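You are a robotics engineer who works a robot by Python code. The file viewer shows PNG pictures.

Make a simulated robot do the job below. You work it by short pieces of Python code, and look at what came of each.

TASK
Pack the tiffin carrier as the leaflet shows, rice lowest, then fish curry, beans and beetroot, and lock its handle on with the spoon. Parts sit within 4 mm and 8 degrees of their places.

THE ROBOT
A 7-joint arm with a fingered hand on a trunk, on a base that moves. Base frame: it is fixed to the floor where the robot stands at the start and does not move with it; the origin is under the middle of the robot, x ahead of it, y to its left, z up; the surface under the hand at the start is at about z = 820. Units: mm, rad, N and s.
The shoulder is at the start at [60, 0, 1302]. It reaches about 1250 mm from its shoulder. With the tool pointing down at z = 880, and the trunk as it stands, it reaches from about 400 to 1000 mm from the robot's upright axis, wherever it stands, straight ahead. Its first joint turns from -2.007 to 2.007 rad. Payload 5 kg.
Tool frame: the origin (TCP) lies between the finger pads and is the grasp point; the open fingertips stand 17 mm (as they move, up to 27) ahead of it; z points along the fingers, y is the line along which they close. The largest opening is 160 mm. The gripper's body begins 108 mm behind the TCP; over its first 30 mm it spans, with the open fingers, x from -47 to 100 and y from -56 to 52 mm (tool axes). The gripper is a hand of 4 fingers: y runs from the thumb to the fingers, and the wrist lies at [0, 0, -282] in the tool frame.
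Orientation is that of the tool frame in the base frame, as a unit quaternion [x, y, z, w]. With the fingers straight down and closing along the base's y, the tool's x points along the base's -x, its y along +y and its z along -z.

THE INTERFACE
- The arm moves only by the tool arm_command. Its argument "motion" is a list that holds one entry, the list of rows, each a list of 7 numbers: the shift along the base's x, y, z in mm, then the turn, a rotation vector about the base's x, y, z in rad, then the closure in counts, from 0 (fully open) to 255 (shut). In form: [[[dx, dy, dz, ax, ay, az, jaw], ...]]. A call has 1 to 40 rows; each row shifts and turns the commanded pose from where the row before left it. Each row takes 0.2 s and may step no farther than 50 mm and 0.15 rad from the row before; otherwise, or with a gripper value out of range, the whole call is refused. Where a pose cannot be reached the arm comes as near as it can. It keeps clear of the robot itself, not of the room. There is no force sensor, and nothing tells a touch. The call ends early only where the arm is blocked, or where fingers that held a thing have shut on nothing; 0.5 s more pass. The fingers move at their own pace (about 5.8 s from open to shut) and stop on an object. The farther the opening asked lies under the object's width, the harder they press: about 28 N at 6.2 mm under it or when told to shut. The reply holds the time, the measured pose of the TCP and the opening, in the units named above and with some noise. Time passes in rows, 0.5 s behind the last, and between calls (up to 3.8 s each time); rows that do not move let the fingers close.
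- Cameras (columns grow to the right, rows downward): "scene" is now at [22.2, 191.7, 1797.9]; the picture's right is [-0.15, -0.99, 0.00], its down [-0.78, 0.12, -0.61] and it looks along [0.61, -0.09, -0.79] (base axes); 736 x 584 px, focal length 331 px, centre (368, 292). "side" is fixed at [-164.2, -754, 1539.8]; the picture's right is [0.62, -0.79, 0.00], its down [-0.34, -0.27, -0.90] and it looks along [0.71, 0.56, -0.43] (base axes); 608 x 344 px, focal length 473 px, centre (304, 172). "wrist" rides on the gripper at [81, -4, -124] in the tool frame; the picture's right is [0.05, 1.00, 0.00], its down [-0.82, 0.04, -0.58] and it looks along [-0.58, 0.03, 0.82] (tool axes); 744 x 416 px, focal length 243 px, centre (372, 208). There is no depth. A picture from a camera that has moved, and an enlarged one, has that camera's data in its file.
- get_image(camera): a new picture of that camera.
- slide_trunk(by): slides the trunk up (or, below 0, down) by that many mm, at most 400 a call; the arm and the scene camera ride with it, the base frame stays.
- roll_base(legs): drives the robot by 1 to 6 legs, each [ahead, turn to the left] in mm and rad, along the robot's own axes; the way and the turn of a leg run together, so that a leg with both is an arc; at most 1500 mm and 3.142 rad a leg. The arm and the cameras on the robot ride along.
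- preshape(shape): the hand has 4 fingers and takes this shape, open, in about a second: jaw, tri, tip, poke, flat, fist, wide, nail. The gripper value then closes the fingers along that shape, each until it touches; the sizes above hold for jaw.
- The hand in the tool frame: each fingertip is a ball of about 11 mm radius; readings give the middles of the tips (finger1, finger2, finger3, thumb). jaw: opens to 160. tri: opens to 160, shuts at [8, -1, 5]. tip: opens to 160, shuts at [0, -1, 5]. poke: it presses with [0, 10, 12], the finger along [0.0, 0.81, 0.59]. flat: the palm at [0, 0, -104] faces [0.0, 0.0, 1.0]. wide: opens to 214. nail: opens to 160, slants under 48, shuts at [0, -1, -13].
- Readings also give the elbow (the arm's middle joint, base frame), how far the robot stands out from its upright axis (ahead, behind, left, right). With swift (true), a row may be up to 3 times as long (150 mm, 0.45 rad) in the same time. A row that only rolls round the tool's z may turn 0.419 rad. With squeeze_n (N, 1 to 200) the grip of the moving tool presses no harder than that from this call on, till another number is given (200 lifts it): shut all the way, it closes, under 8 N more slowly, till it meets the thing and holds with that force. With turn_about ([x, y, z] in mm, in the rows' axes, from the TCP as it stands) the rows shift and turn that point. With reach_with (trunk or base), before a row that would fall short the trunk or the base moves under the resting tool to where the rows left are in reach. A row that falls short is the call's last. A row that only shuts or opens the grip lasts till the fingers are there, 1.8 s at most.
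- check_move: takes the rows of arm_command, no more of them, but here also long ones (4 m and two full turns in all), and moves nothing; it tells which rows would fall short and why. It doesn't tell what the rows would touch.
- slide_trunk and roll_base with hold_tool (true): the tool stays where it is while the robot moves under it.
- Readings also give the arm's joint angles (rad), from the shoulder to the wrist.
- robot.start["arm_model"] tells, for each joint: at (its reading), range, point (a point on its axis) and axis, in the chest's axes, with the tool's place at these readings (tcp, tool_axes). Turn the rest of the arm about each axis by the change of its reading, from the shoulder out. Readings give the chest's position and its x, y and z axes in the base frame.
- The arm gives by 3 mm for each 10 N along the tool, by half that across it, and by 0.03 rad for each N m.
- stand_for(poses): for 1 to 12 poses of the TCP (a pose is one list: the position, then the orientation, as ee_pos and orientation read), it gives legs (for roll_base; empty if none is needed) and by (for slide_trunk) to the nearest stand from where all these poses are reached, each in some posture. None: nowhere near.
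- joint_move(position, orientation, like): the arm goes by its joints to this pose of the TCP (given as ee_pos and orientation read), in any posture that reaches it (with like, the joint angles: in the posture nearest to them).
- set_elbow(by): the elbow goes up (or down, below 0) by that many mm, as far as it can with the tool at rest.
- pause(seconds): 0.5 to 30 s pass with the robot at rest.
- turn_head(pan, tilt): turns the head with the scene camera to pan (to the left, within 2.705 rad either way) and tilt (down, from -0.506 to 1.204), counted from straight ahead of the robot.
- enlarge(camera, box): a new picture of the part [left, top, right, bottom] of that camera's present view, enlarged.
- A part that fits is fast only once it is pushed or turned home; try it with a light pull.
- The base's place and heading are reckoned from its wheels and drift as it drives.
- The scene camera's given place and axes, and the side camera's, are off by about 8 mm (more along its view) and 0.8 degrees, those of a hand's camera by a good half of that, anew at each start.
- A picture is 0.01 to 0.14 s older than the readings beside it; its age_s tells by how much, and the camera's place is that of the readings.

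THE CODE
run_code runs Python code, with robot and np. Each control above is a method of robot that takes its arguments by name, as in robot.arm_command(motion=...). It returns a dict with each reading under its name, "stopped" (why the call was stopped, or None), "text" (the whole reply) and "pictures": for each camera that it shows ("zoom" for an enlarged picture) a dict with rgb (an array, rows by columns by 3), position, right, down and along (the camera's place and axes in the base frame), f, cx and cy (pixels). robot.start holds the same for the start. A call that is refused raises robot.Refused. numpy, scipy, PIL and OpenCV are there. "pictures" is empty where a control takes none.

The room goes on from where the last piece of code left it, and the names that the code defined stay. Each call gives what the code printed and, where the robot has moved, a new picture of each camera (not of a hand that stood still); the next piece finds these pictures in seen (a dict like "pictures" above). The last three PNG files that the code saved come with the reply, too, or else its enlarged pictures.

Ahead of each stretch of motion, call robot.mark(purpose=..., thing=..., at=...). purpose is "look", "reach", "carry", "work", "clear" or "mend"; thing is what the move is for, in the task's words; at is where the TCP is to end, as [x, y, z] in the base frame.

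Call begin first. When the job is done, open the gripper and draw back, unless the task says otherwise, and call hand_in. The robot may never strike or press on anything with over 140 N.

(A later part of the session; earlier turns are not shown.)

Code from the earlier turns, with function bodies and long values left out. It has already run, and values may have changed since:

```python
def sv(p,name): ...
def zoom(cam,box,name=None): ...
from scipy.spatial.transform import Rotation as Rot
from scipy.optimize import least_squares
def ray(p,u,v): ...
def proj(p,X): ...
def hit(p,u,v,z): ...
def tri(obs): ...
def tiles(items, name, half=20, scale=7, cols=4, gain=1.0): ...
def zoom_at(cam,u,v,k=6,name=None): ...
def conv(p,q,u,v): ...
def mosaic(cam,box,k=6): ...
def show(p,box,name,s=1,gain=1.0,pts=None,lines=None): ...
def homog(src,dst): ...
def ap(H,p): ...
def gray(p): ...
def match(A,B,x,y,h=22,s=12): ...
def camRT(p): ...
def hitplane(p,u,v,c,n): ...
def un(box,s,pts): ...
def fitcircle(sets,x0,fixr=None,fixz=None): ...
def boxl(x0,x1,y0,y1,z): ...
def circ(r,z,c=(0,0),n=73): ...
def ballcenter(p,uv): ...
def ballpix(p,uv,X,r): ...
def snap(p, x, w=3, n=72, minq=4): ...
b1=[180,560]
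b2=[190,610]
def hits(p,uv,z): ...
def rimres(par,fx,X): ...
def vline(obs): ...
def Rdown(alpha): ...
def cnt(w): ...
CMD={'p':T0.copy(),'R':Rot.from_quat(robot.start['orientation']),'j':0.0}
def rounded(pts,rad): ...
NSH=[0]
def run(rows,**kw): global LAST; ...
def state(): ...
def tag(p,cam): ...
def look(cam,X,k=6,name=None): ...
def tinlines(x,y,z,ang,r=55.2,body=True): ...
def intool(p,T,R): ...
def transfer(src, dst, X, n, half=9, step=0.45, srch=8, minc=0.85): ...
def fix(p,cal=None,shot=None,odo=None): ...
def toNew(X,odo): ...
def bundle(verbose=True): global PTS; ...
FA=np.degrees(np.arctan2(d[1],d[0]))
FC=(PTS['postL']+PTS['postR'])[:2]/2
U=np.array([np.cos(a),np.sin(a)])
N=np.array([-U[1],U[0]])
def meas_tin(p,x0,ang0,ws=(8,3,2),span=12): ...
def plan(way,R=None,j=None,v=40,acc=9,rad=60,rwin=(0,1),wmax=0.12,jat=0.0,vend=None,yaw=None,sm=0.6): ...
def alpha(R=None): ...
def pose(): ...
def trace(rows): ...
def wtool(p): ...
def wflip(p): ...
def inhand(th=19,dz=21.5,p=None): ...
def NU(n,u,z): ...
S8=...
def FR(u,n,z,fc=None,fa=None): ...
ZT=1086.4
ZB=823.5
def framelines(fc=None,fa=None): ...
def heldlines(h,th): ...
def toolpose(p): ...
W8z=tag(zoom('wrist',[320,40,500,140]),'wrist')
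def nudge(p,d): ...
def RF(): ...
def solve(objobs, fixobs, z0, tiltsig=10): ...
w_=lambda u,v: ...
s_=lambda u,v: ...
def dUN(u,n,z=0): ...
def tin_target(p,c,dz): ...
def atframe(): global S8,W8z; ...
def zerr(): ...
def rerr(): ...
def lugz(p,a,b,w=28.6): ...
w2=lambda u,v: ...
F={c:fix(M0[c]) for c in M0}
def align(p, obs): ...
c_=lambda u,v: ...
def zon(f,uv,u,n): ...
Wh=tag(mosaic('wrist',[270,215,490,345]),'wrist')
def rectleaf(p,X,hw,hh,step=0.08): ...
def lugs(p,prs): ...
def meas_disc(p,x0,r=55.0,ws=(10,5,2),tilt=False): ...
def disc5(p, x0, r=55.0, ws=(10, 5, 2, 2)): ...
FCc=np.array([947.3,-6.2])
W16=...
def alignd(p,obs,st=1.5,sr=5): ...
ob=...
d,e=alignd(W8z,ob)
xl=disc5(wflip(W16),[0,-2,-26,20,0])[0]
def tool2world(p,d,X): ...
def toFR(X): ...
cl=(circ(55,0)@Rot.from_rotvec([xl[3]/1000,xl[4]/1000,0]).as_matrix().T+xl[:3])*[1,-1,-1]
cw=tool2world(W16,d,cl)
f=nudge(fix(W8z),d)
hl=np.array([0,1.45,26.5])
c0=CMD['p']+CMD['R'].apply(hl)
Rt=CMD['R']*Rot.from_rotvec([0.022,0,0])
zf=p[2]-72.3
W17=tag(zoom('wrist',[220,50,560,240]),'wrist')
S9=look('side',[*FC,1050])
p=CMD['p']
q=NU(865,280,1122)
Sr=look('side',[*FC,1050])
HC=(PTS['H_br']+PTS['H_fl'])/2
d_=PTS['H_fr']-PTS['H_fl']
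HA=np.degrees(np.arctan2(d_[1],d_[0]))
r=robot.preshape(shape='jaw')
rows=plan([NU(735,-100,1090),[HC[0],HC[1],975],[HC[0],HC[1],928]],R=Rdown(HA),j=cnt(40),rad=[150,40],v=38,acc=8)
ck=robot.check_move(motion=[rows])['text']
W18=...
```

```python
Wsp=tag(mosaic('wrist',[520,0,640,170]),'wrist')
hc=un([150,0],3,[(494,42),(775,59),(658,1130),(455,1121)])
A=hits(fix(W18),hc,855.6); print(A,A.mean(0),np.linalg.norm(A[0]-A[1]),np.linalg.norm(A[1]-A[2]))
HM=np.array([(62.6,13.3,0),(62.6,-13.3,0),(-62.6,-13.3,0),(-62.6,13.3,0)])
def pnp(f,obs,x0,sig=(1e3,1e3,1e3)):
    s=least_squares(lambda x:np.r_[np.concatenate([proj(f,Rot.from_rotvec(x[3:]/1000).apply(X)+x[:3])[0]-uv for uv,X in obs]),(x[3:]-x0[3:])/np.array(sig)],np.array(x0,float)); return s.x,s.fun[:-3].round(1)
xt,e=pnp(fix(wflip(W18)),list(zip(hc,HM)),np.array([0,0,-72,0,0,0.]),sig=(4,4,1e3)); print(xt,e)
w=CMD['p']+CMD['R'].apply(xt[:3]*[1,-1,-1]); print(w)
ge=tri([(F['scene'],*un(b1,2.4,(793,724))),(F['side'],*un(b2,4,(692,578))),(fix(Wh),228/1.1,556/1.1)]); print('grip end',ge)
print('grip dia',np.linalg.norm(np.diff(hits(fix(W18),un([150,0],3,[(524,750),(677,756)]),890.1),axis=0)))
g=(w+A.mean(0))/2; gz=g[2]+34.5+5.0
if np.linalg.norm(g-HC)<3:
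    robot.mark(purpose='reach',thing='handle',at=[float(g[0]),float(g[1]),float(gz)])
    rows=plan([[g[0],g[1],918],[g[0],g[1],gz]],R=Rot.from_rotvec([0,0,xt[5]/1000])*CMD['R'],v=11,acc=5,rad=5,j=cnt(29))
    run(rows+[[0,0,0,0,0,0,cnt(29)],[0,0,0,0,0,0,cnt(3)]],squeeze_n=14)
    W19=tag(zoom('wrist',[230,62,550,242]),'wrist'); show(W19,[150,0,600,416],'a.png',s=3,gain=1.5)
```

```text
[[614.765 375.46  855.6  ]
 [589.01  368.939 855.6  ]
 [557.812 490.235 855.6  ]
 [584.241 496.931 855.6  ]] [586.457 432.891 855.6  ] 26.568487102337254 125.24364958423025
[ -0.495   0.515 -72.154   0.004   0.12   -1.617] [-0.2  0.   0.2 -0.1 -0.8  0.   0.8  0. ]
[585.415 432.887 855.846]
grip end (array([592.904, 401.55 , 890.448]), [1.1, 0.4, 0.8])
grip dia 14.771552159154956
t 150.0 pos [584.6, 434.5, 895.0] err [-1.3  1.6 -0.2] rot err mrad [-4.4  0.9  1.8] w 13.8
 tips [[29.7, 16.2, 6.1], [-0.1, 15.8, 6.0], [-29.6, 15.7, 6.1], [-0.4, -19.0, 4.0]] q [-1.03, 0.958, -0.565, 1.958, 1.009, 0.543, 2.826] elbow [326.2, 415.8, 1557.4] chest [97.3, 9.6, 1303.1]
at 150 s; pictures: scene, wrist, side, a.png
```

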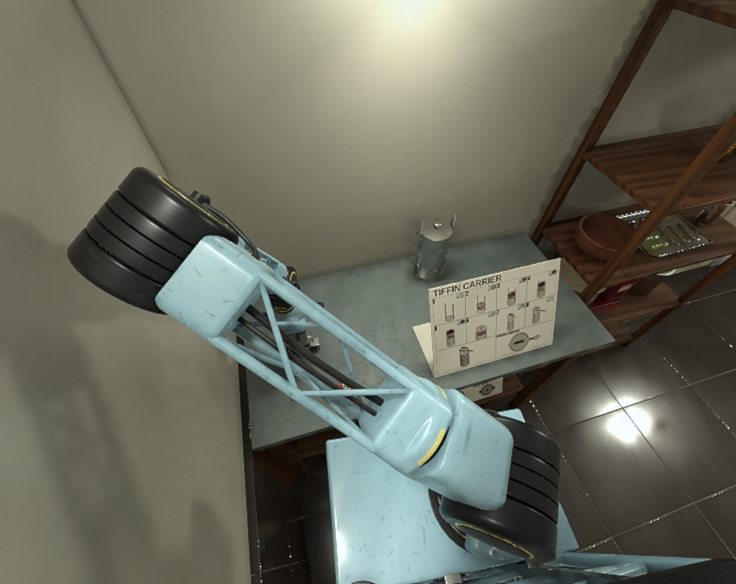

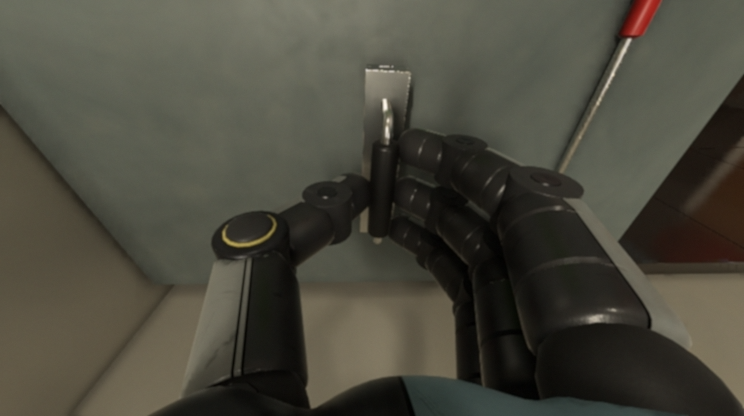

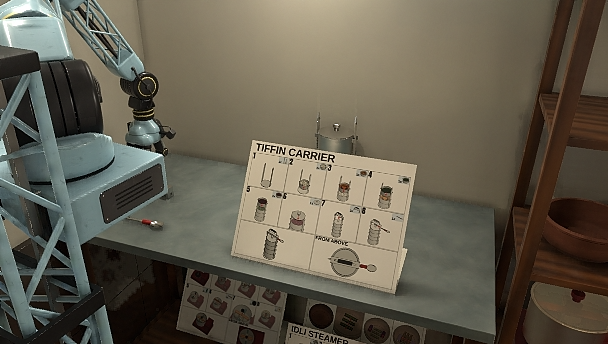

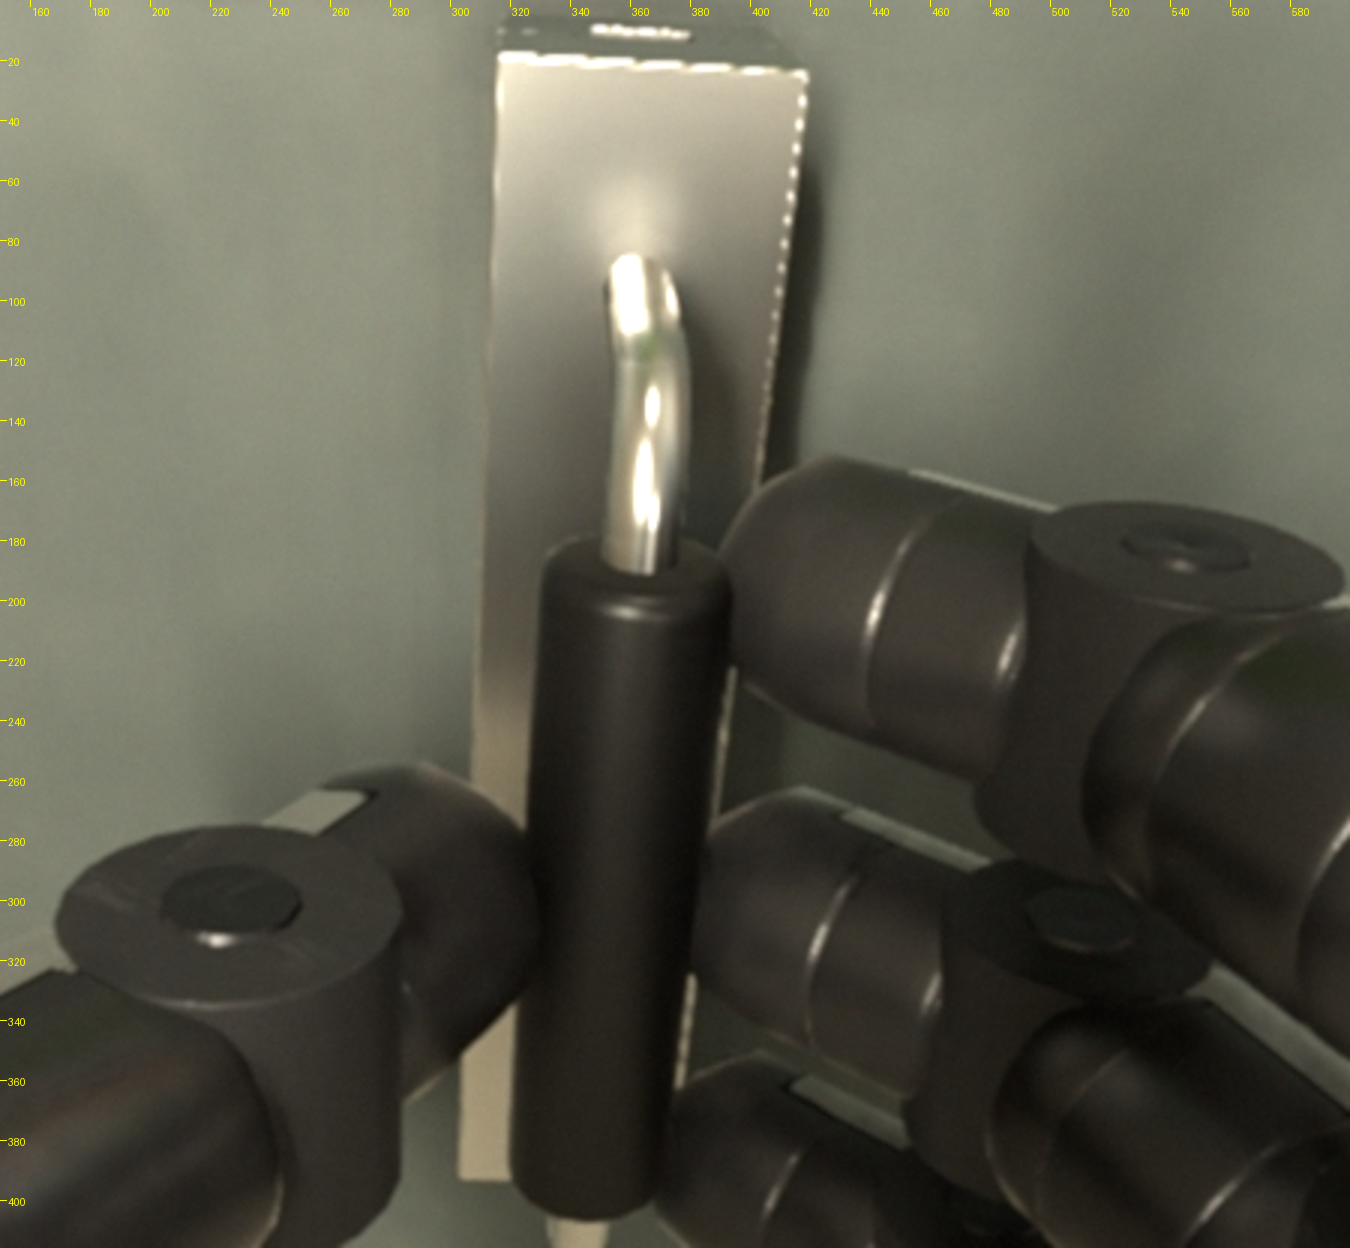

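```python
Rt=Rdown(FA); tp=np.r_[FCc+N*0.5,1171]; p=CMD['p']
robot.mark(purpose='carry',thing='handle',at=[float(tp[0]),float(tp[1]),1128.0])
rows=plan([NU(720,-160,1150),[tp[0],tp[1],1190],tp],R=Rt,v=36,acc=5,rad=[170,40],rwin=(0.1,0.8)); trace(rows)
ck=robot.check_move(motion=[rows])['text']; print(ck)
def athandle():
    global W19,S19,W19z
    W19=tag(zoom('wrist',[220,55,560,245]),'wrist'); show(W19,[200,0,520,416],'a.png',s=3,gain=1.5)
    W19z=tag(zoom_at('wrist',388,78),'wrist'); show(W19z,[100,0,644,416],'b.png',s=2.5,gain=1.3)
    S19=tag(zoom('side',[288,80,390,137]),'side'); show(S19,[150,50,470,310],'c.png',s=4.5,gain=2)
if 'every row' in ck:
    run(rows); athandle()
```

```text
N 692 U -227 z 898 a -76 j 250 | N 693 U -225 z 906 a -76 j 250 | N 695 U -221 z 919 a -76 j 250 | N 696 U -217 z 936 a -76 j 250 | N 699 U -211 z 957 a -76 j 250 | N 702 U -204 z 984 a -76 j 250 | N 706 U -195 z 1014 a -76 j 250 | N 711 U -182 z 1045 a -75 j 250 | N 718 U -165 z 1075 a -75 j 250 | N 726 U -144 z 1101 a -75 j 250 | N 736 U -119 z 1122 a -75 j 250 | N 746 U -91 z 1140 a -74 j 250 | N 758 U -61 z 1152 a -74 j 250 | N 770 U -30 z 1160 a -73 j 250 | N 783 U 2 z 1164 a -73 j 250 | N 795 U 34 z 1167 a -73 j 250 | N 807 U 66 z 1170 a -72 j 250 | N 820 U 98 z 1172 a -72 j 250 | N 832 U 130 z 1175 a -72 j 250 | N 844 U 163 z 1178 a -72 j 250 | N 857 U 195 z 1181 a -72 j 250 | N 868 U 224 z 1183 a -72 j 250 | N 878 U 250 z 1185 a -72 j 250 | N 886 U 271 z 1187 a -72 j 250 | N 892 U 287 z 1186 a -72 j 250 | N 897 U 298 z 1181 a -72 j 250 | N 898 U 302 z 1174 a -72 j 250 | N 898 U 302 z 1171 a -72 j 250 | 
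every row is in reach
fingertips at the last pose, as now bent (base frame): [[942.0, -39.0, 1165.0], [933.0, -11.0, 1165.0], [925.0, 18.0, 1165.0], [966.0, 0.0, 1168.0]]
t 156.0 pos [949.5, -6.6, 1170.5] err [ 1.7 -0.6 -0.5] rot err mrad [-1.2 -1.6 -1.8] w 13.7
 tips [[29.7, 16.2, 6.1], [0.1, 15.0, 6.0], [-29.6, 15.7, 6.1], [-0.4, -19.0, 4.0]] q [-0.248, 0.899, -0.845, 1.346, 0.681, 1.192, 2.363] elbow [539.8, 165.0, 1589.9] chest [97.5, 9.2, 1302.5]
at 156 s; pictures: scene, wrist, side, a.png, b.png, c.png
```

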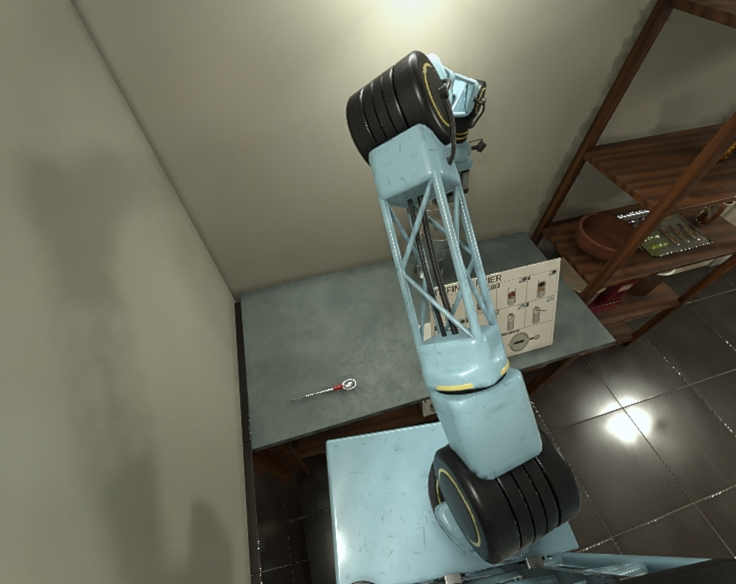

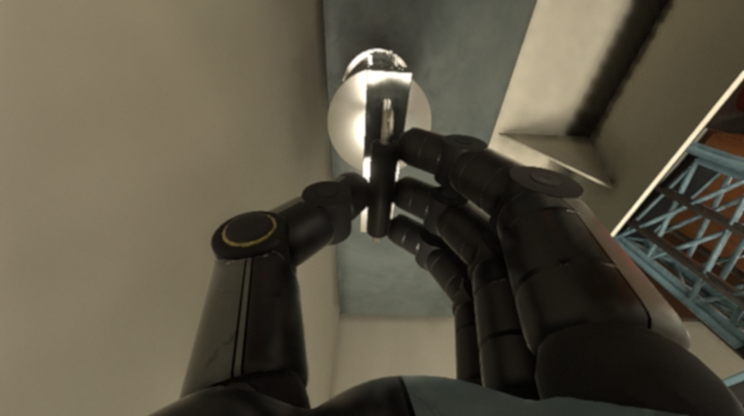

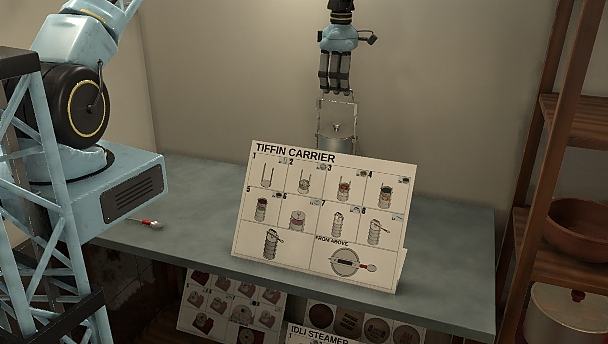

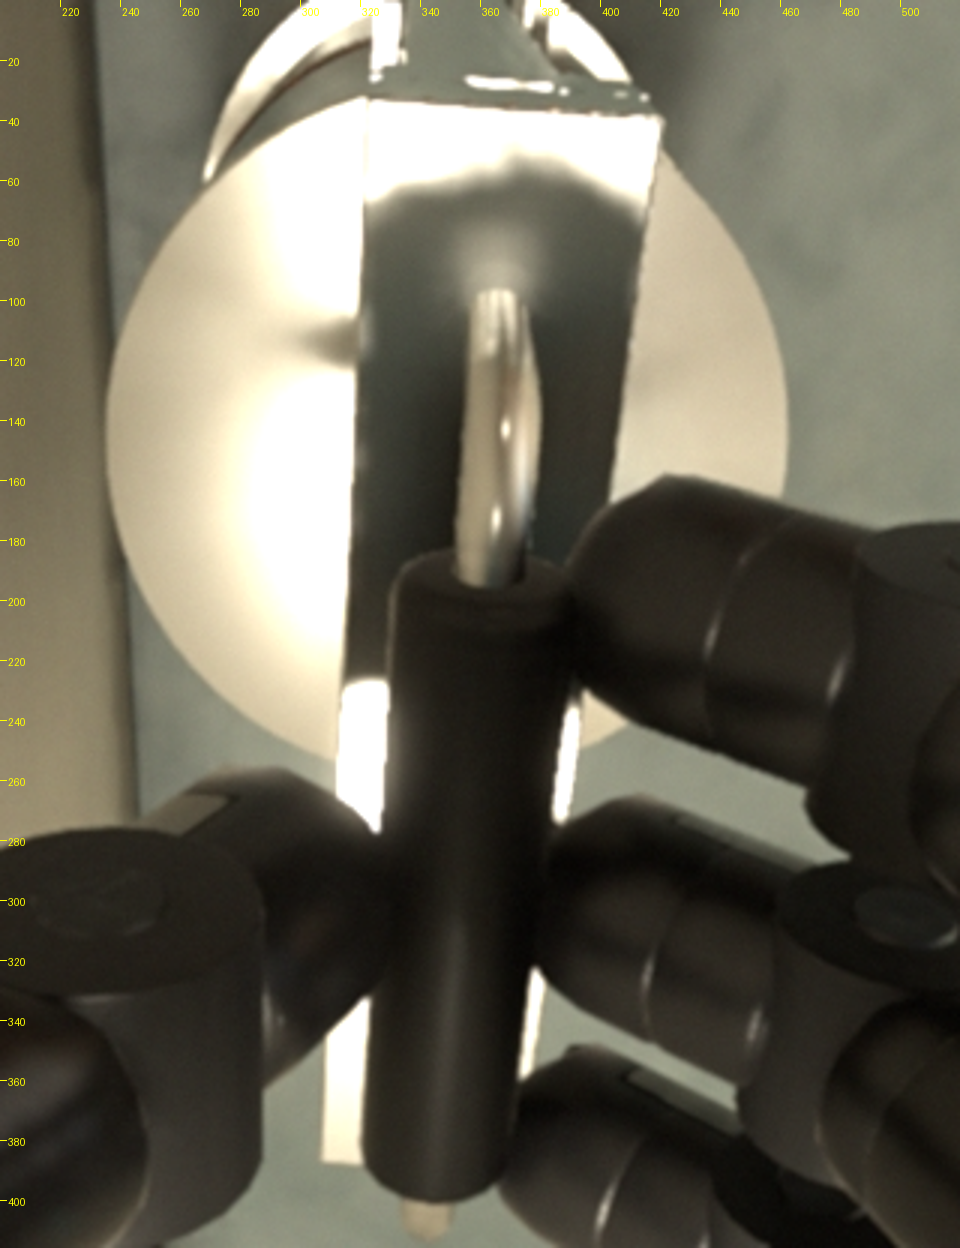

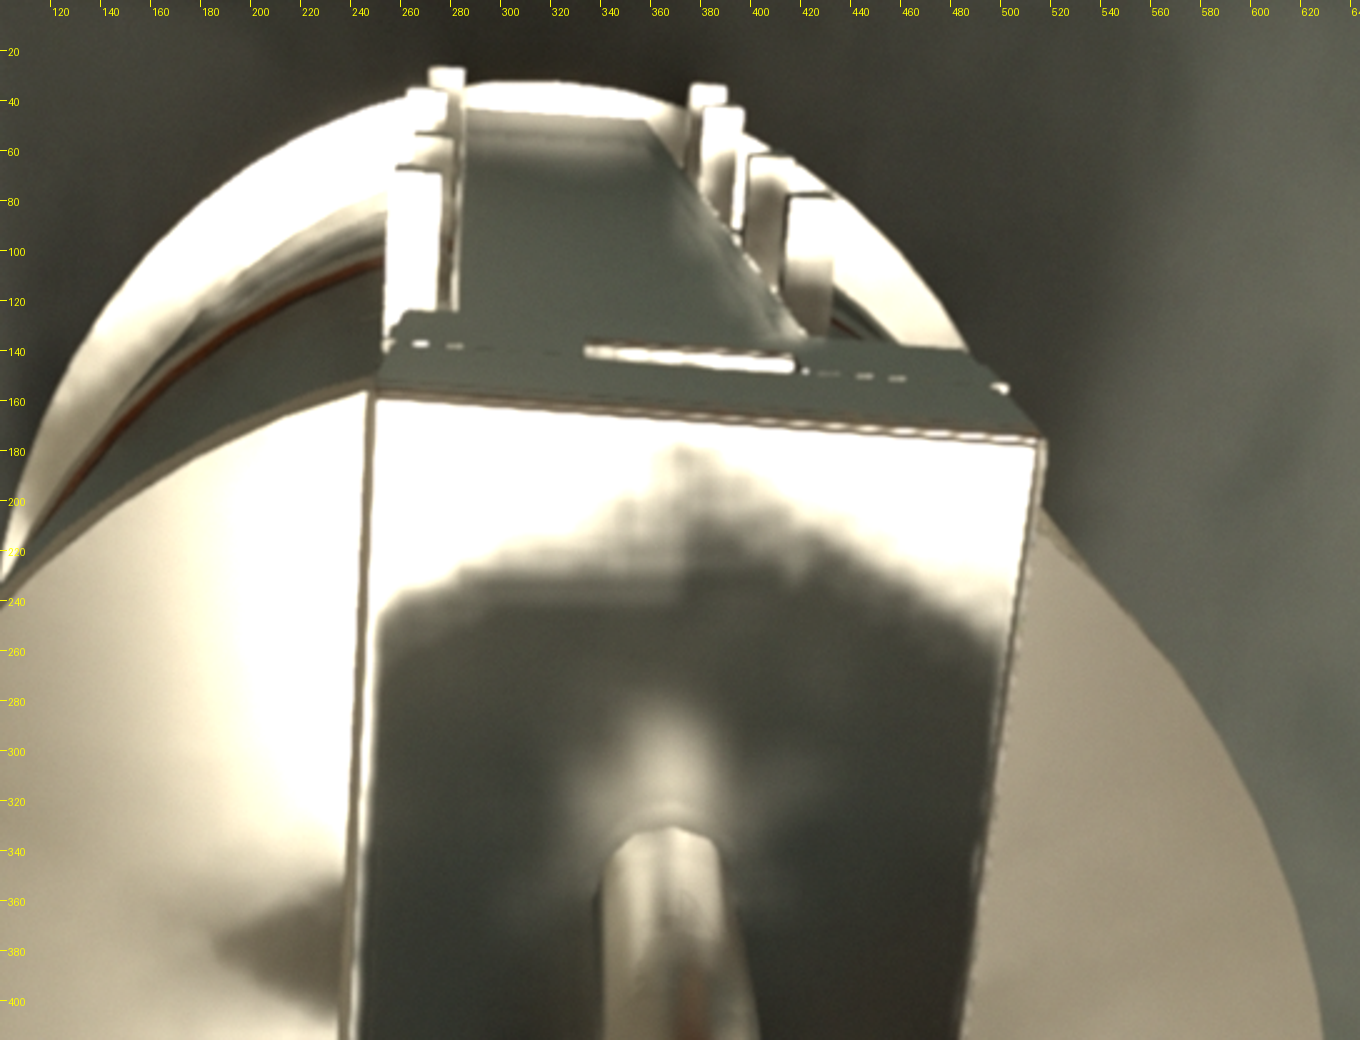

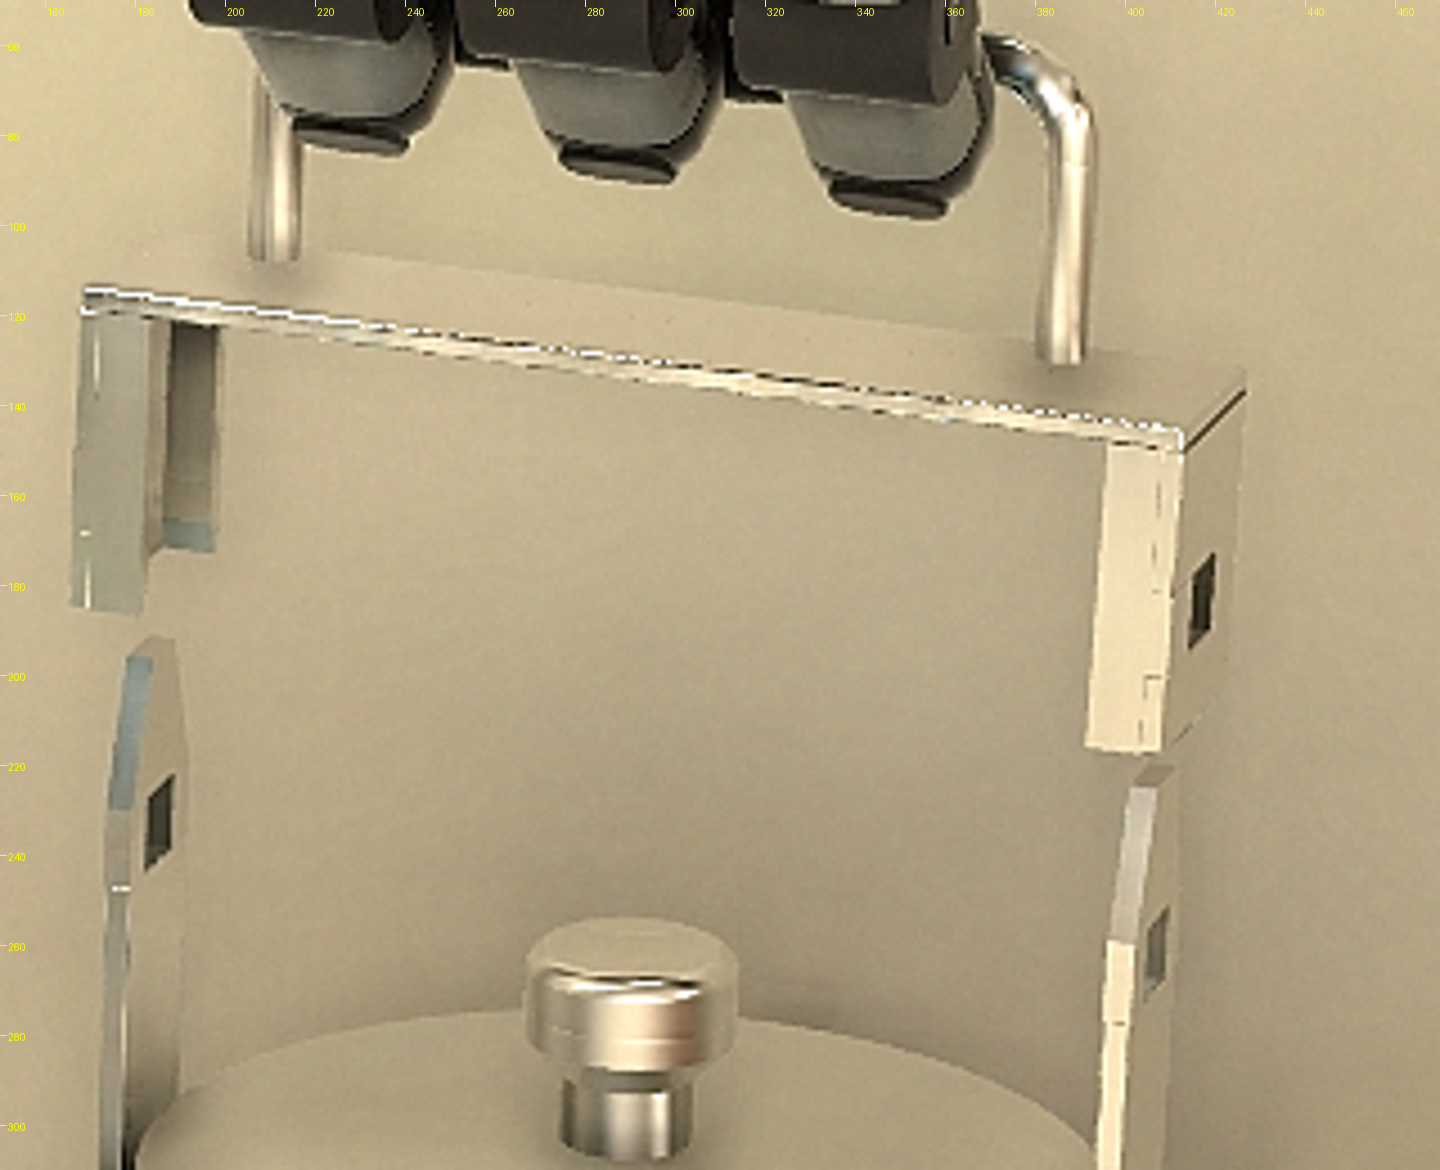

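```python
z_=lambda u,v:un([100,0],2.5,(u,v)); a_=lambda u,v:un([200,0],3,(u,v))
lc,e=fitcircle([(fix(W19),[a_(106,430),a_(140,275),a_(250,145),a_(150,605),a_(260,722),a_(789,440),a_(750,275),a_(680,172),a_(600,743)])],[*FC,1030.6,55],fixz=1030.6); print(toFR(lc[:3]),lc[3],e)
luv=proj(fix(W19),lc[:3])[0]
fo=[(W19z,z_(463,110),FR(59.5,9,824.5),2),(W19z,z_(646,119),FR(59.5,-9,824.5),2),(W19z,z_(389,170),FR(64.1,14.9,1022.6),1.5),(W19z,z_(835,199),FR(64.1,-13.7,1022.6),1.5),(W19,luv,FR(-0.2,0.5,1030.6),1.2)]
oo=[(S19,s_(83,286),(-62.6,-13.3,0),.6),(S19,s_(1184,428),(62.6,-13.3,0),.6),(S19,s_(70,605),(-62.6,-13.3,-36),.6),(S19,s_(1161,753),(62.6,-13.3,-36),.6),(S19,s_(1247,369),(62.6,13.3,0),.8),
(W19z,z_(368,391),(62.6,13.3,0),1.5),(W19z,z_(1047,436),(62.6,-13.3,0),1.5),(W19z,z_(403,309),(62.6,13.3,-36),1.5),(W19z,z_(964,349),(62.6,-13.3,-36),1.5),(W19,a_(320,1162),(-62.6,13.3,0),.7),(W19,a_(489,570),(31.5,0,34.5),np.array([.7,5]))]
x=solve(oo,fo,1131,tiltsig=300)
```

```text
[[   0.127   -1.842 1030.6  ]] 55.394186770992974 0.4
u,n,z,rot [  -0.39    0.65 1130.03  -22.88    5.91  -11.36] +- [0.1 0.3 0.2 3.4 2.  3.4] cam [ 1.7  0.7 -0.3  0.7 -0.7 -0.5]
res [-0.   1.1  0.6  0.6  0.6 -0.6  0.2 -0.5  0.4 -0.8  0.4 -0.8 -0.7  0.3
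  0.4  0.5 -0.   0.7  0.3  0.  -0.   0.6  2.2  0.2 -1.2  0.4 -1.3 -0.4
  0.5 -1.  -0.3  0.2]
at 156 s; pictures: none, as the robot has not moved
```

```python
def correct(x,goal):
    Gc=Rot.from_matrix(RF())*Rot.from_rotvec(x[3:6]/1000).inv()*Rot.from_matrix(RF().T)
    return FR(*goal)+Gc.apply(CMD['p']-FR(*x[:3])),Gc*CMD['R']
p,Rt=correct(x,(0,0,1088.3)); print(p,CMD['p'])
robot.mark(purpose='carry',thing='handle',at=[float(v) for v in p])
run(plan([[p[0],p[1],CMD['p'][2]-2],p],R=Rt,v=5,acc=1.8,vend=1.5,rad=1,rwin=(0,0.2)))
athandle()
```

```text
[ 946.314   -6.718 1129.206] [ 947.775   -6.043 1171.   ]
t 158.8 pos [946.7, -7.3, 1129.7] err [ 0.4 -0.6  0.5] rot err mrad [-1.4 -3.6 -4.3] w 14.1
 tips [[29.8, 14.7, 4.9], [0.1, 15.0, 6.0], [-29.6, 15.7, 6.1], [-0.4, -19.0, 4.0]] q [-0.246, 0.918, -0.815, 1.401, 0.712, 1.098, 2.325] elbow [546.0, 168.0, 1582.6] chest [97.6, 9.2, 1302.5]
at 159 s; pictures: scene, wrist, side, a.png, b.png, c.png
```

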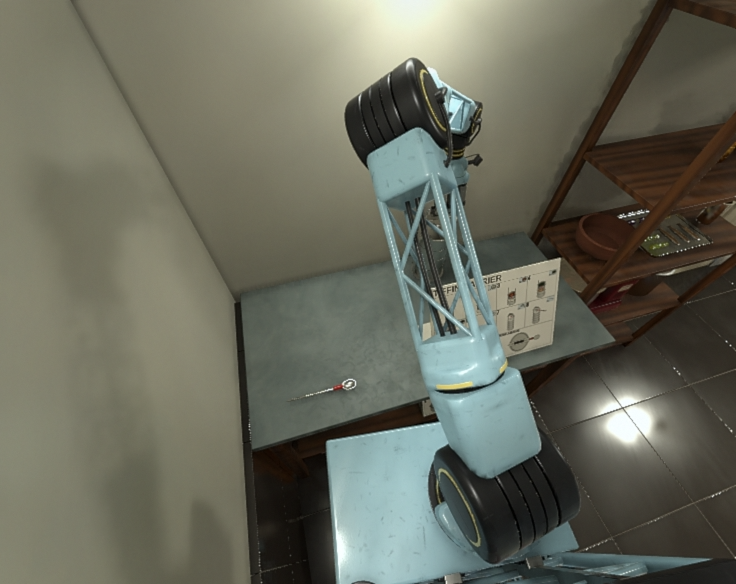

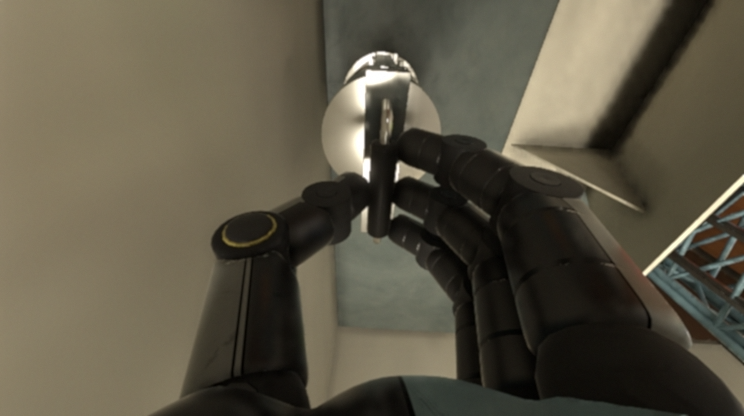

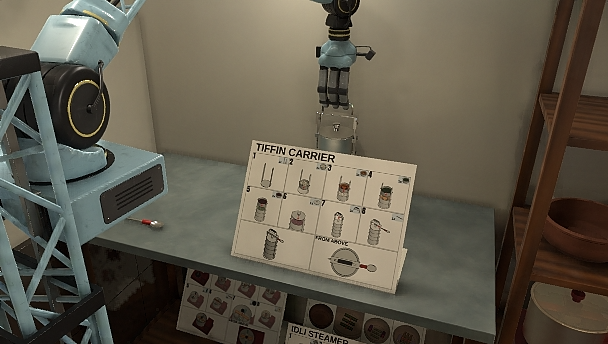

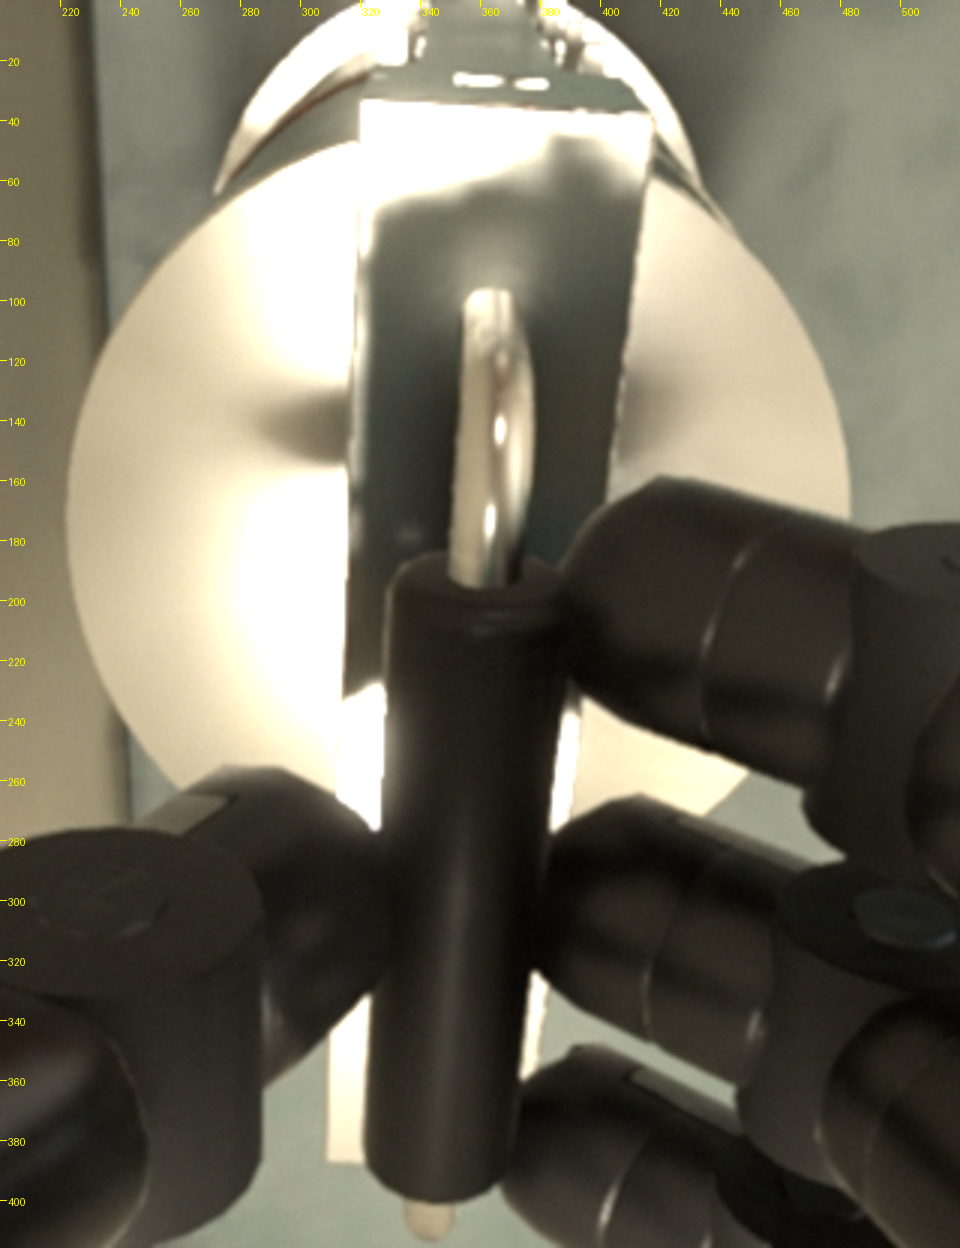

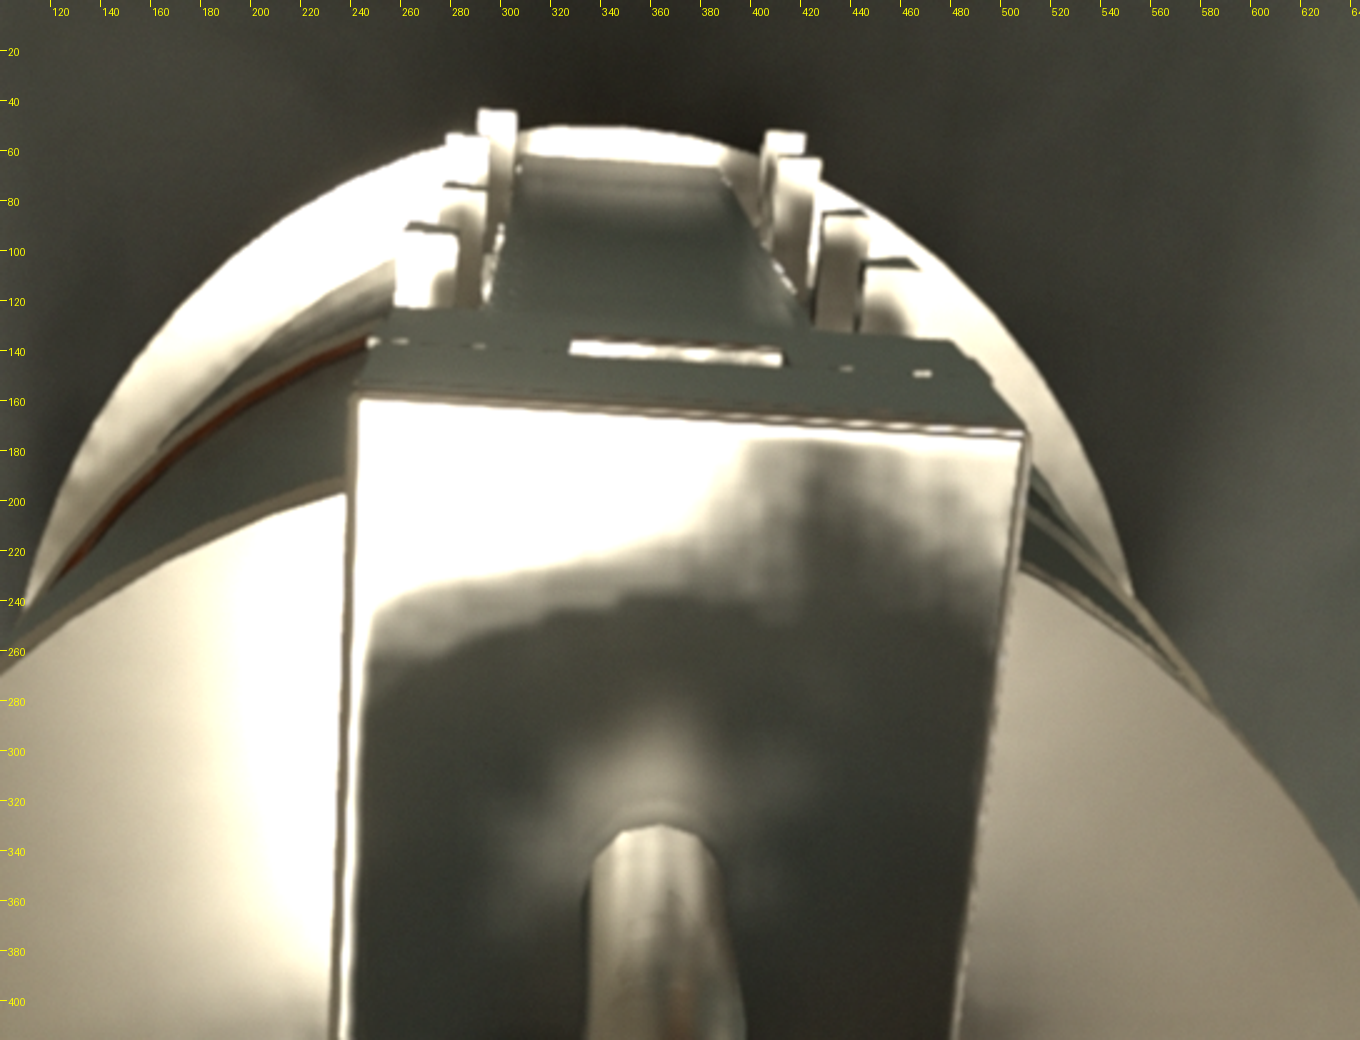

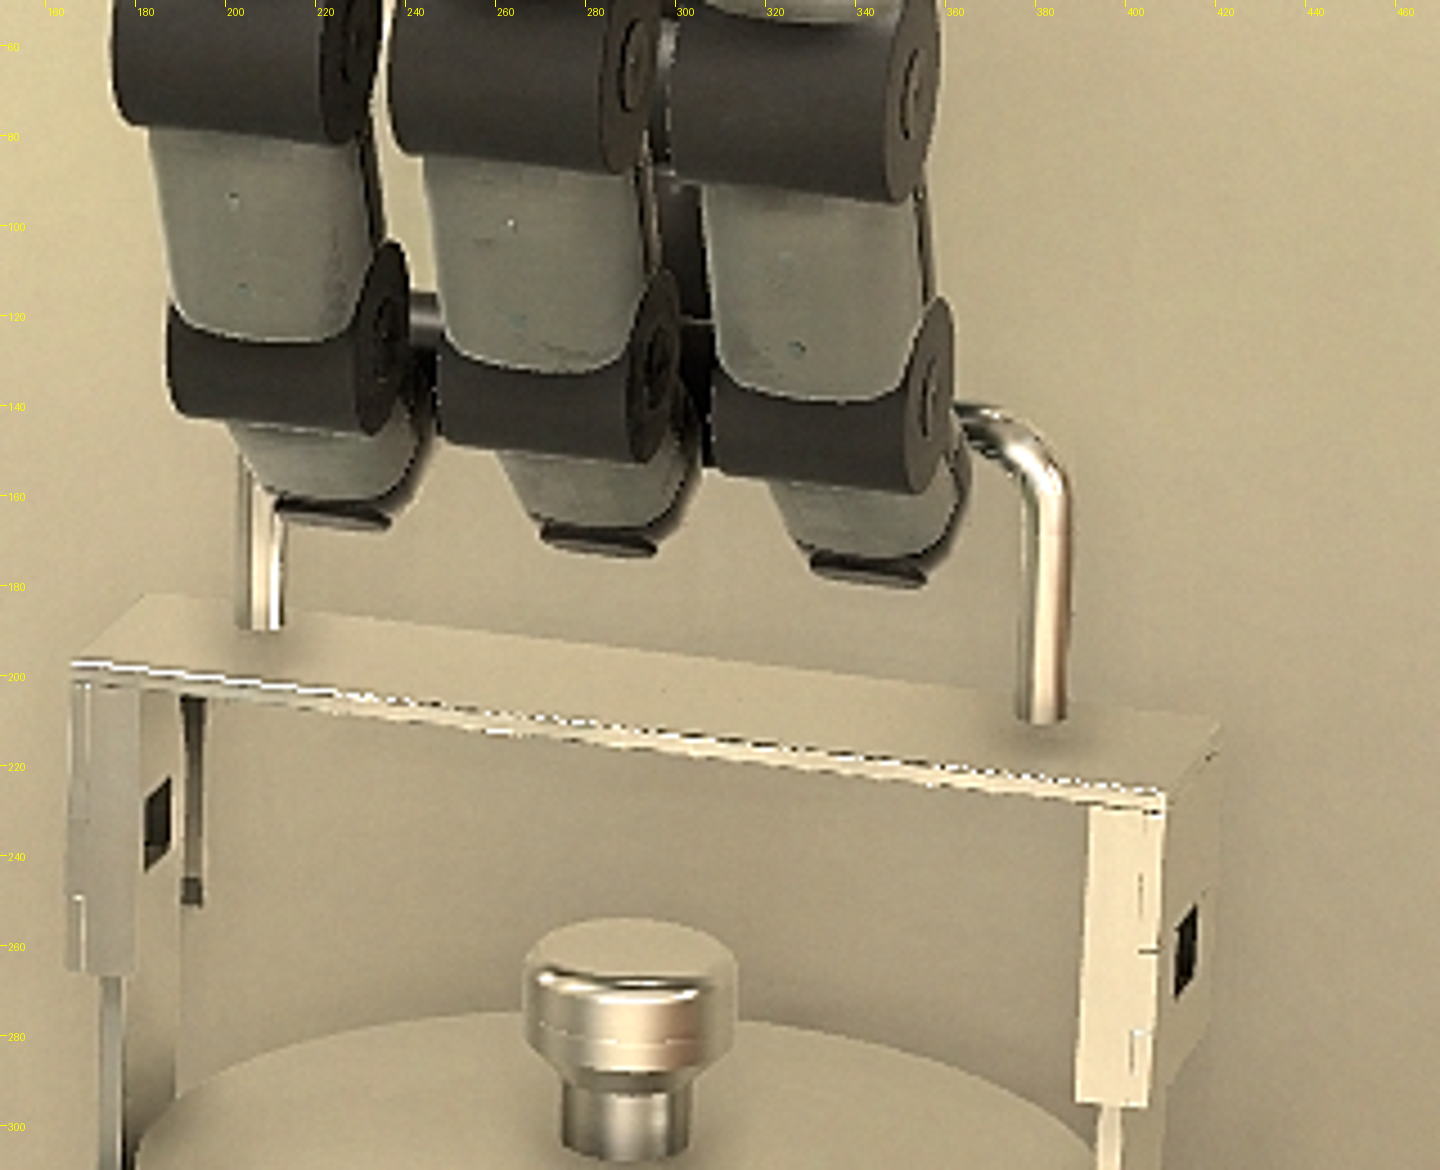

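```python
Sx=tag(robot.get_image(camera='side')['pictures']['side'],'side'); show(Sx,[0,0,608,344],'a.png',s=2.2,gain=1.4)
Cx=tag(robot.get_image(camera='scene')['pictures']['scene'],'scene'); show(Cx,[0,0,736,584],'b.png',s=1.8)
Wx=tag(robot.get_image(camera='wrist')['pictures']['wrist'],'wrist'); show(Wx,[0,0,744,416],'c.png',s=1.8,gain=1.2)
```

```text
at 159 s; pictures: a.png, b.png, c.png
```

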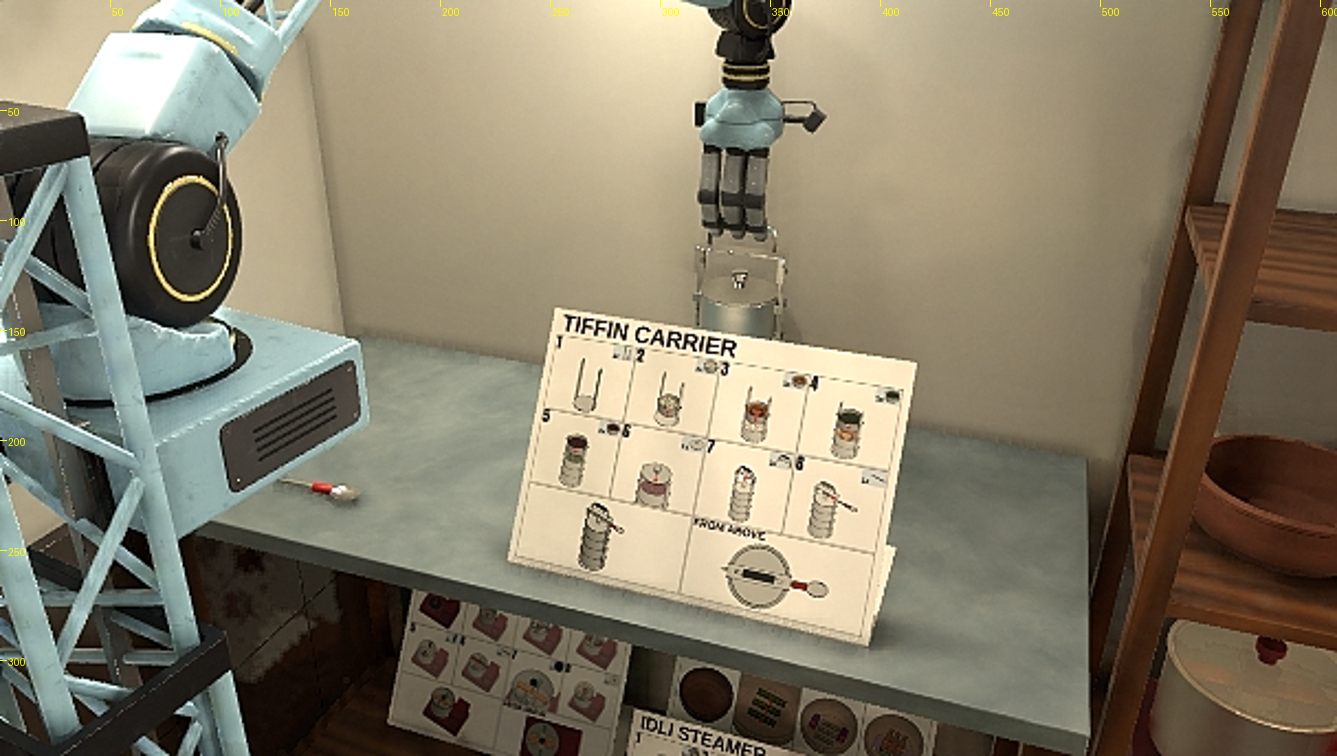

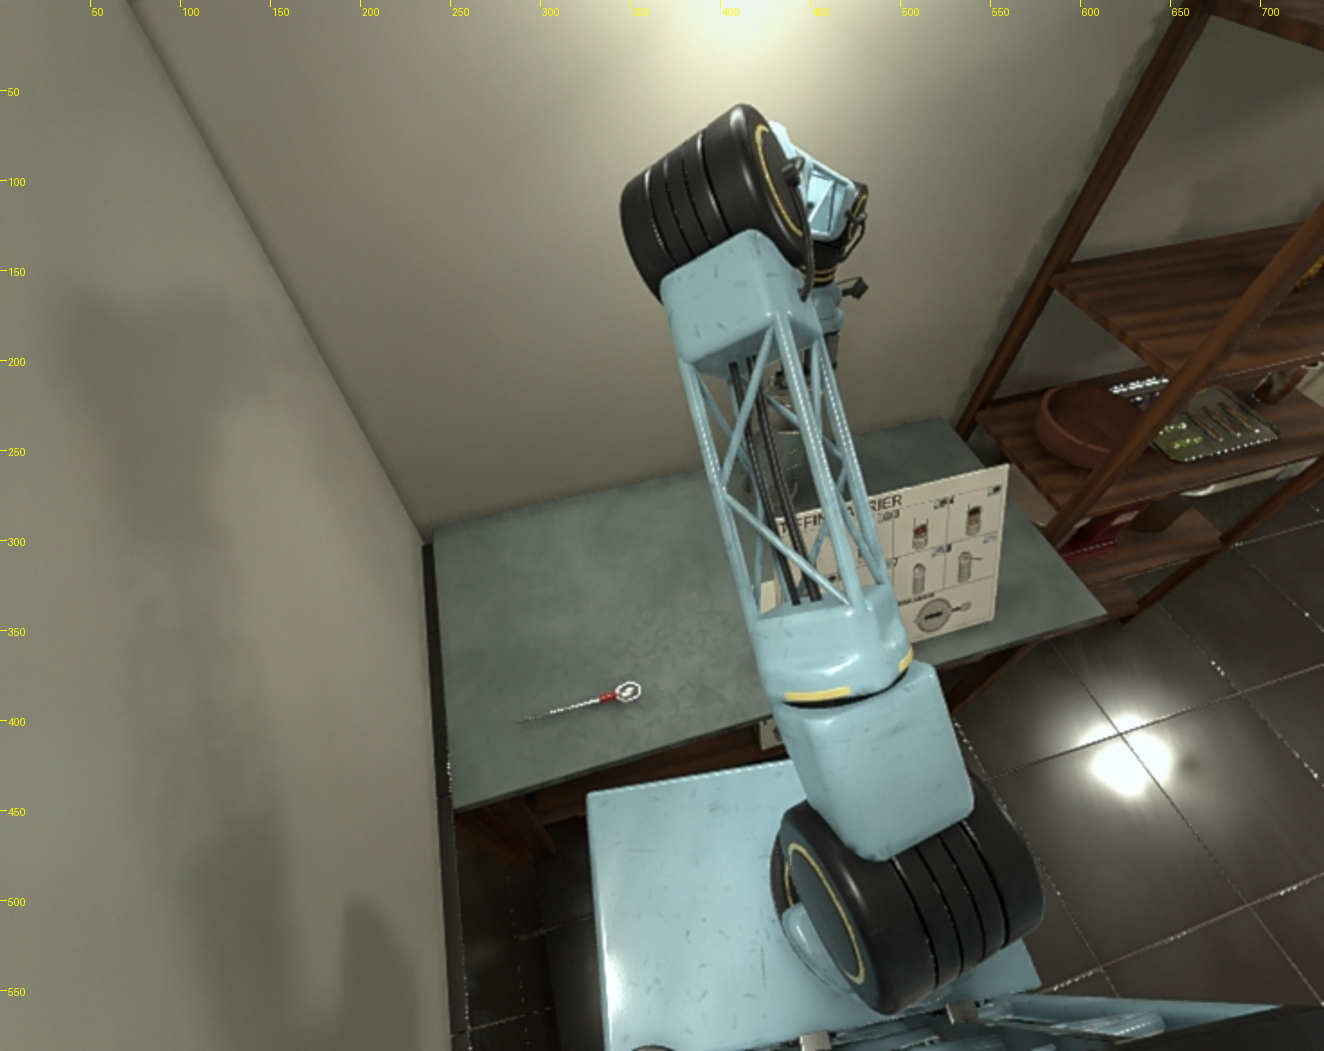

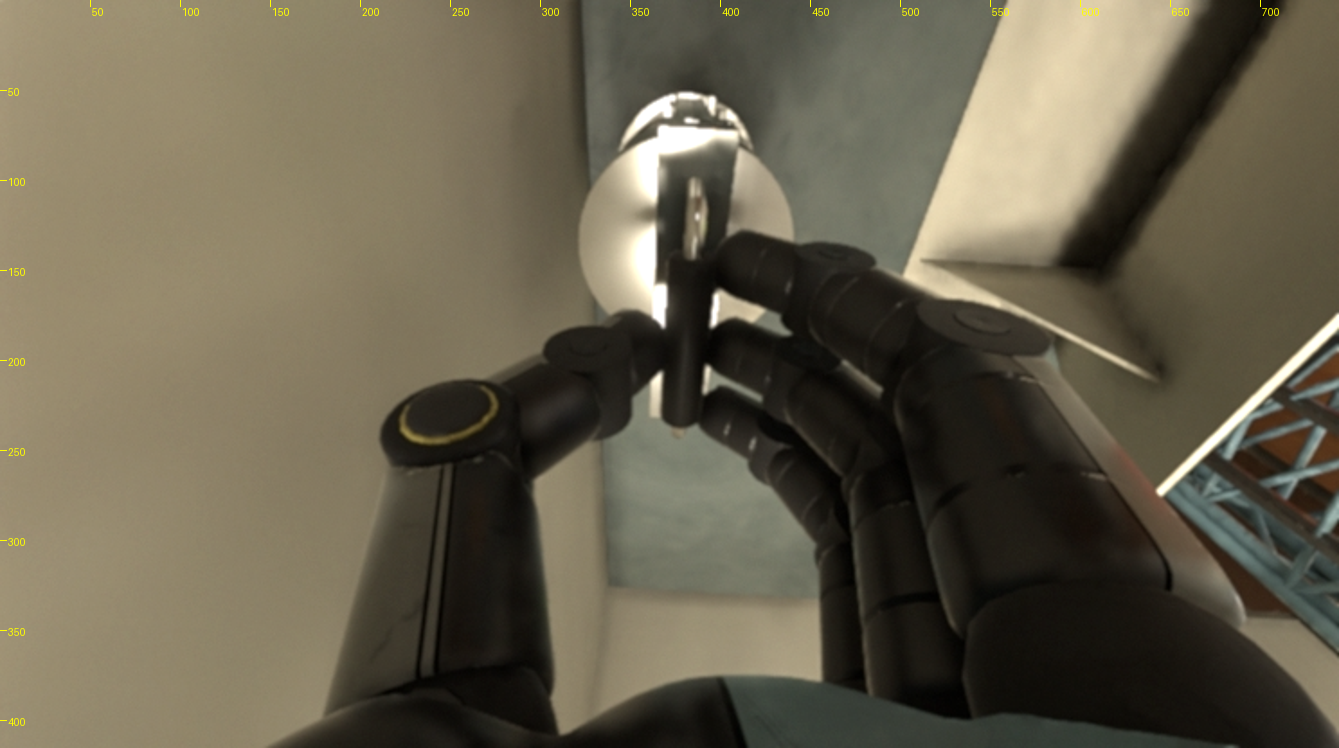

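```python
Csp=tag(zoom_at('scene',323,391),'scene'); show(Csp,[100,150,636,430],'a.png',s=2.8,gain=1.3)
Ssp=tag(zoom_at('side',146,222),'side'); show(Ssp,[130,100,480,250],'b.png',s=4,gain=1.5)
Lf=tag(zoom_at('side',350,262),'side'); show(Lf,[0,0,608,344],'c.png',s=2.4,gain=1.0)
```

```text
at 159 s; pictures: a.png, b.png, c.png
```

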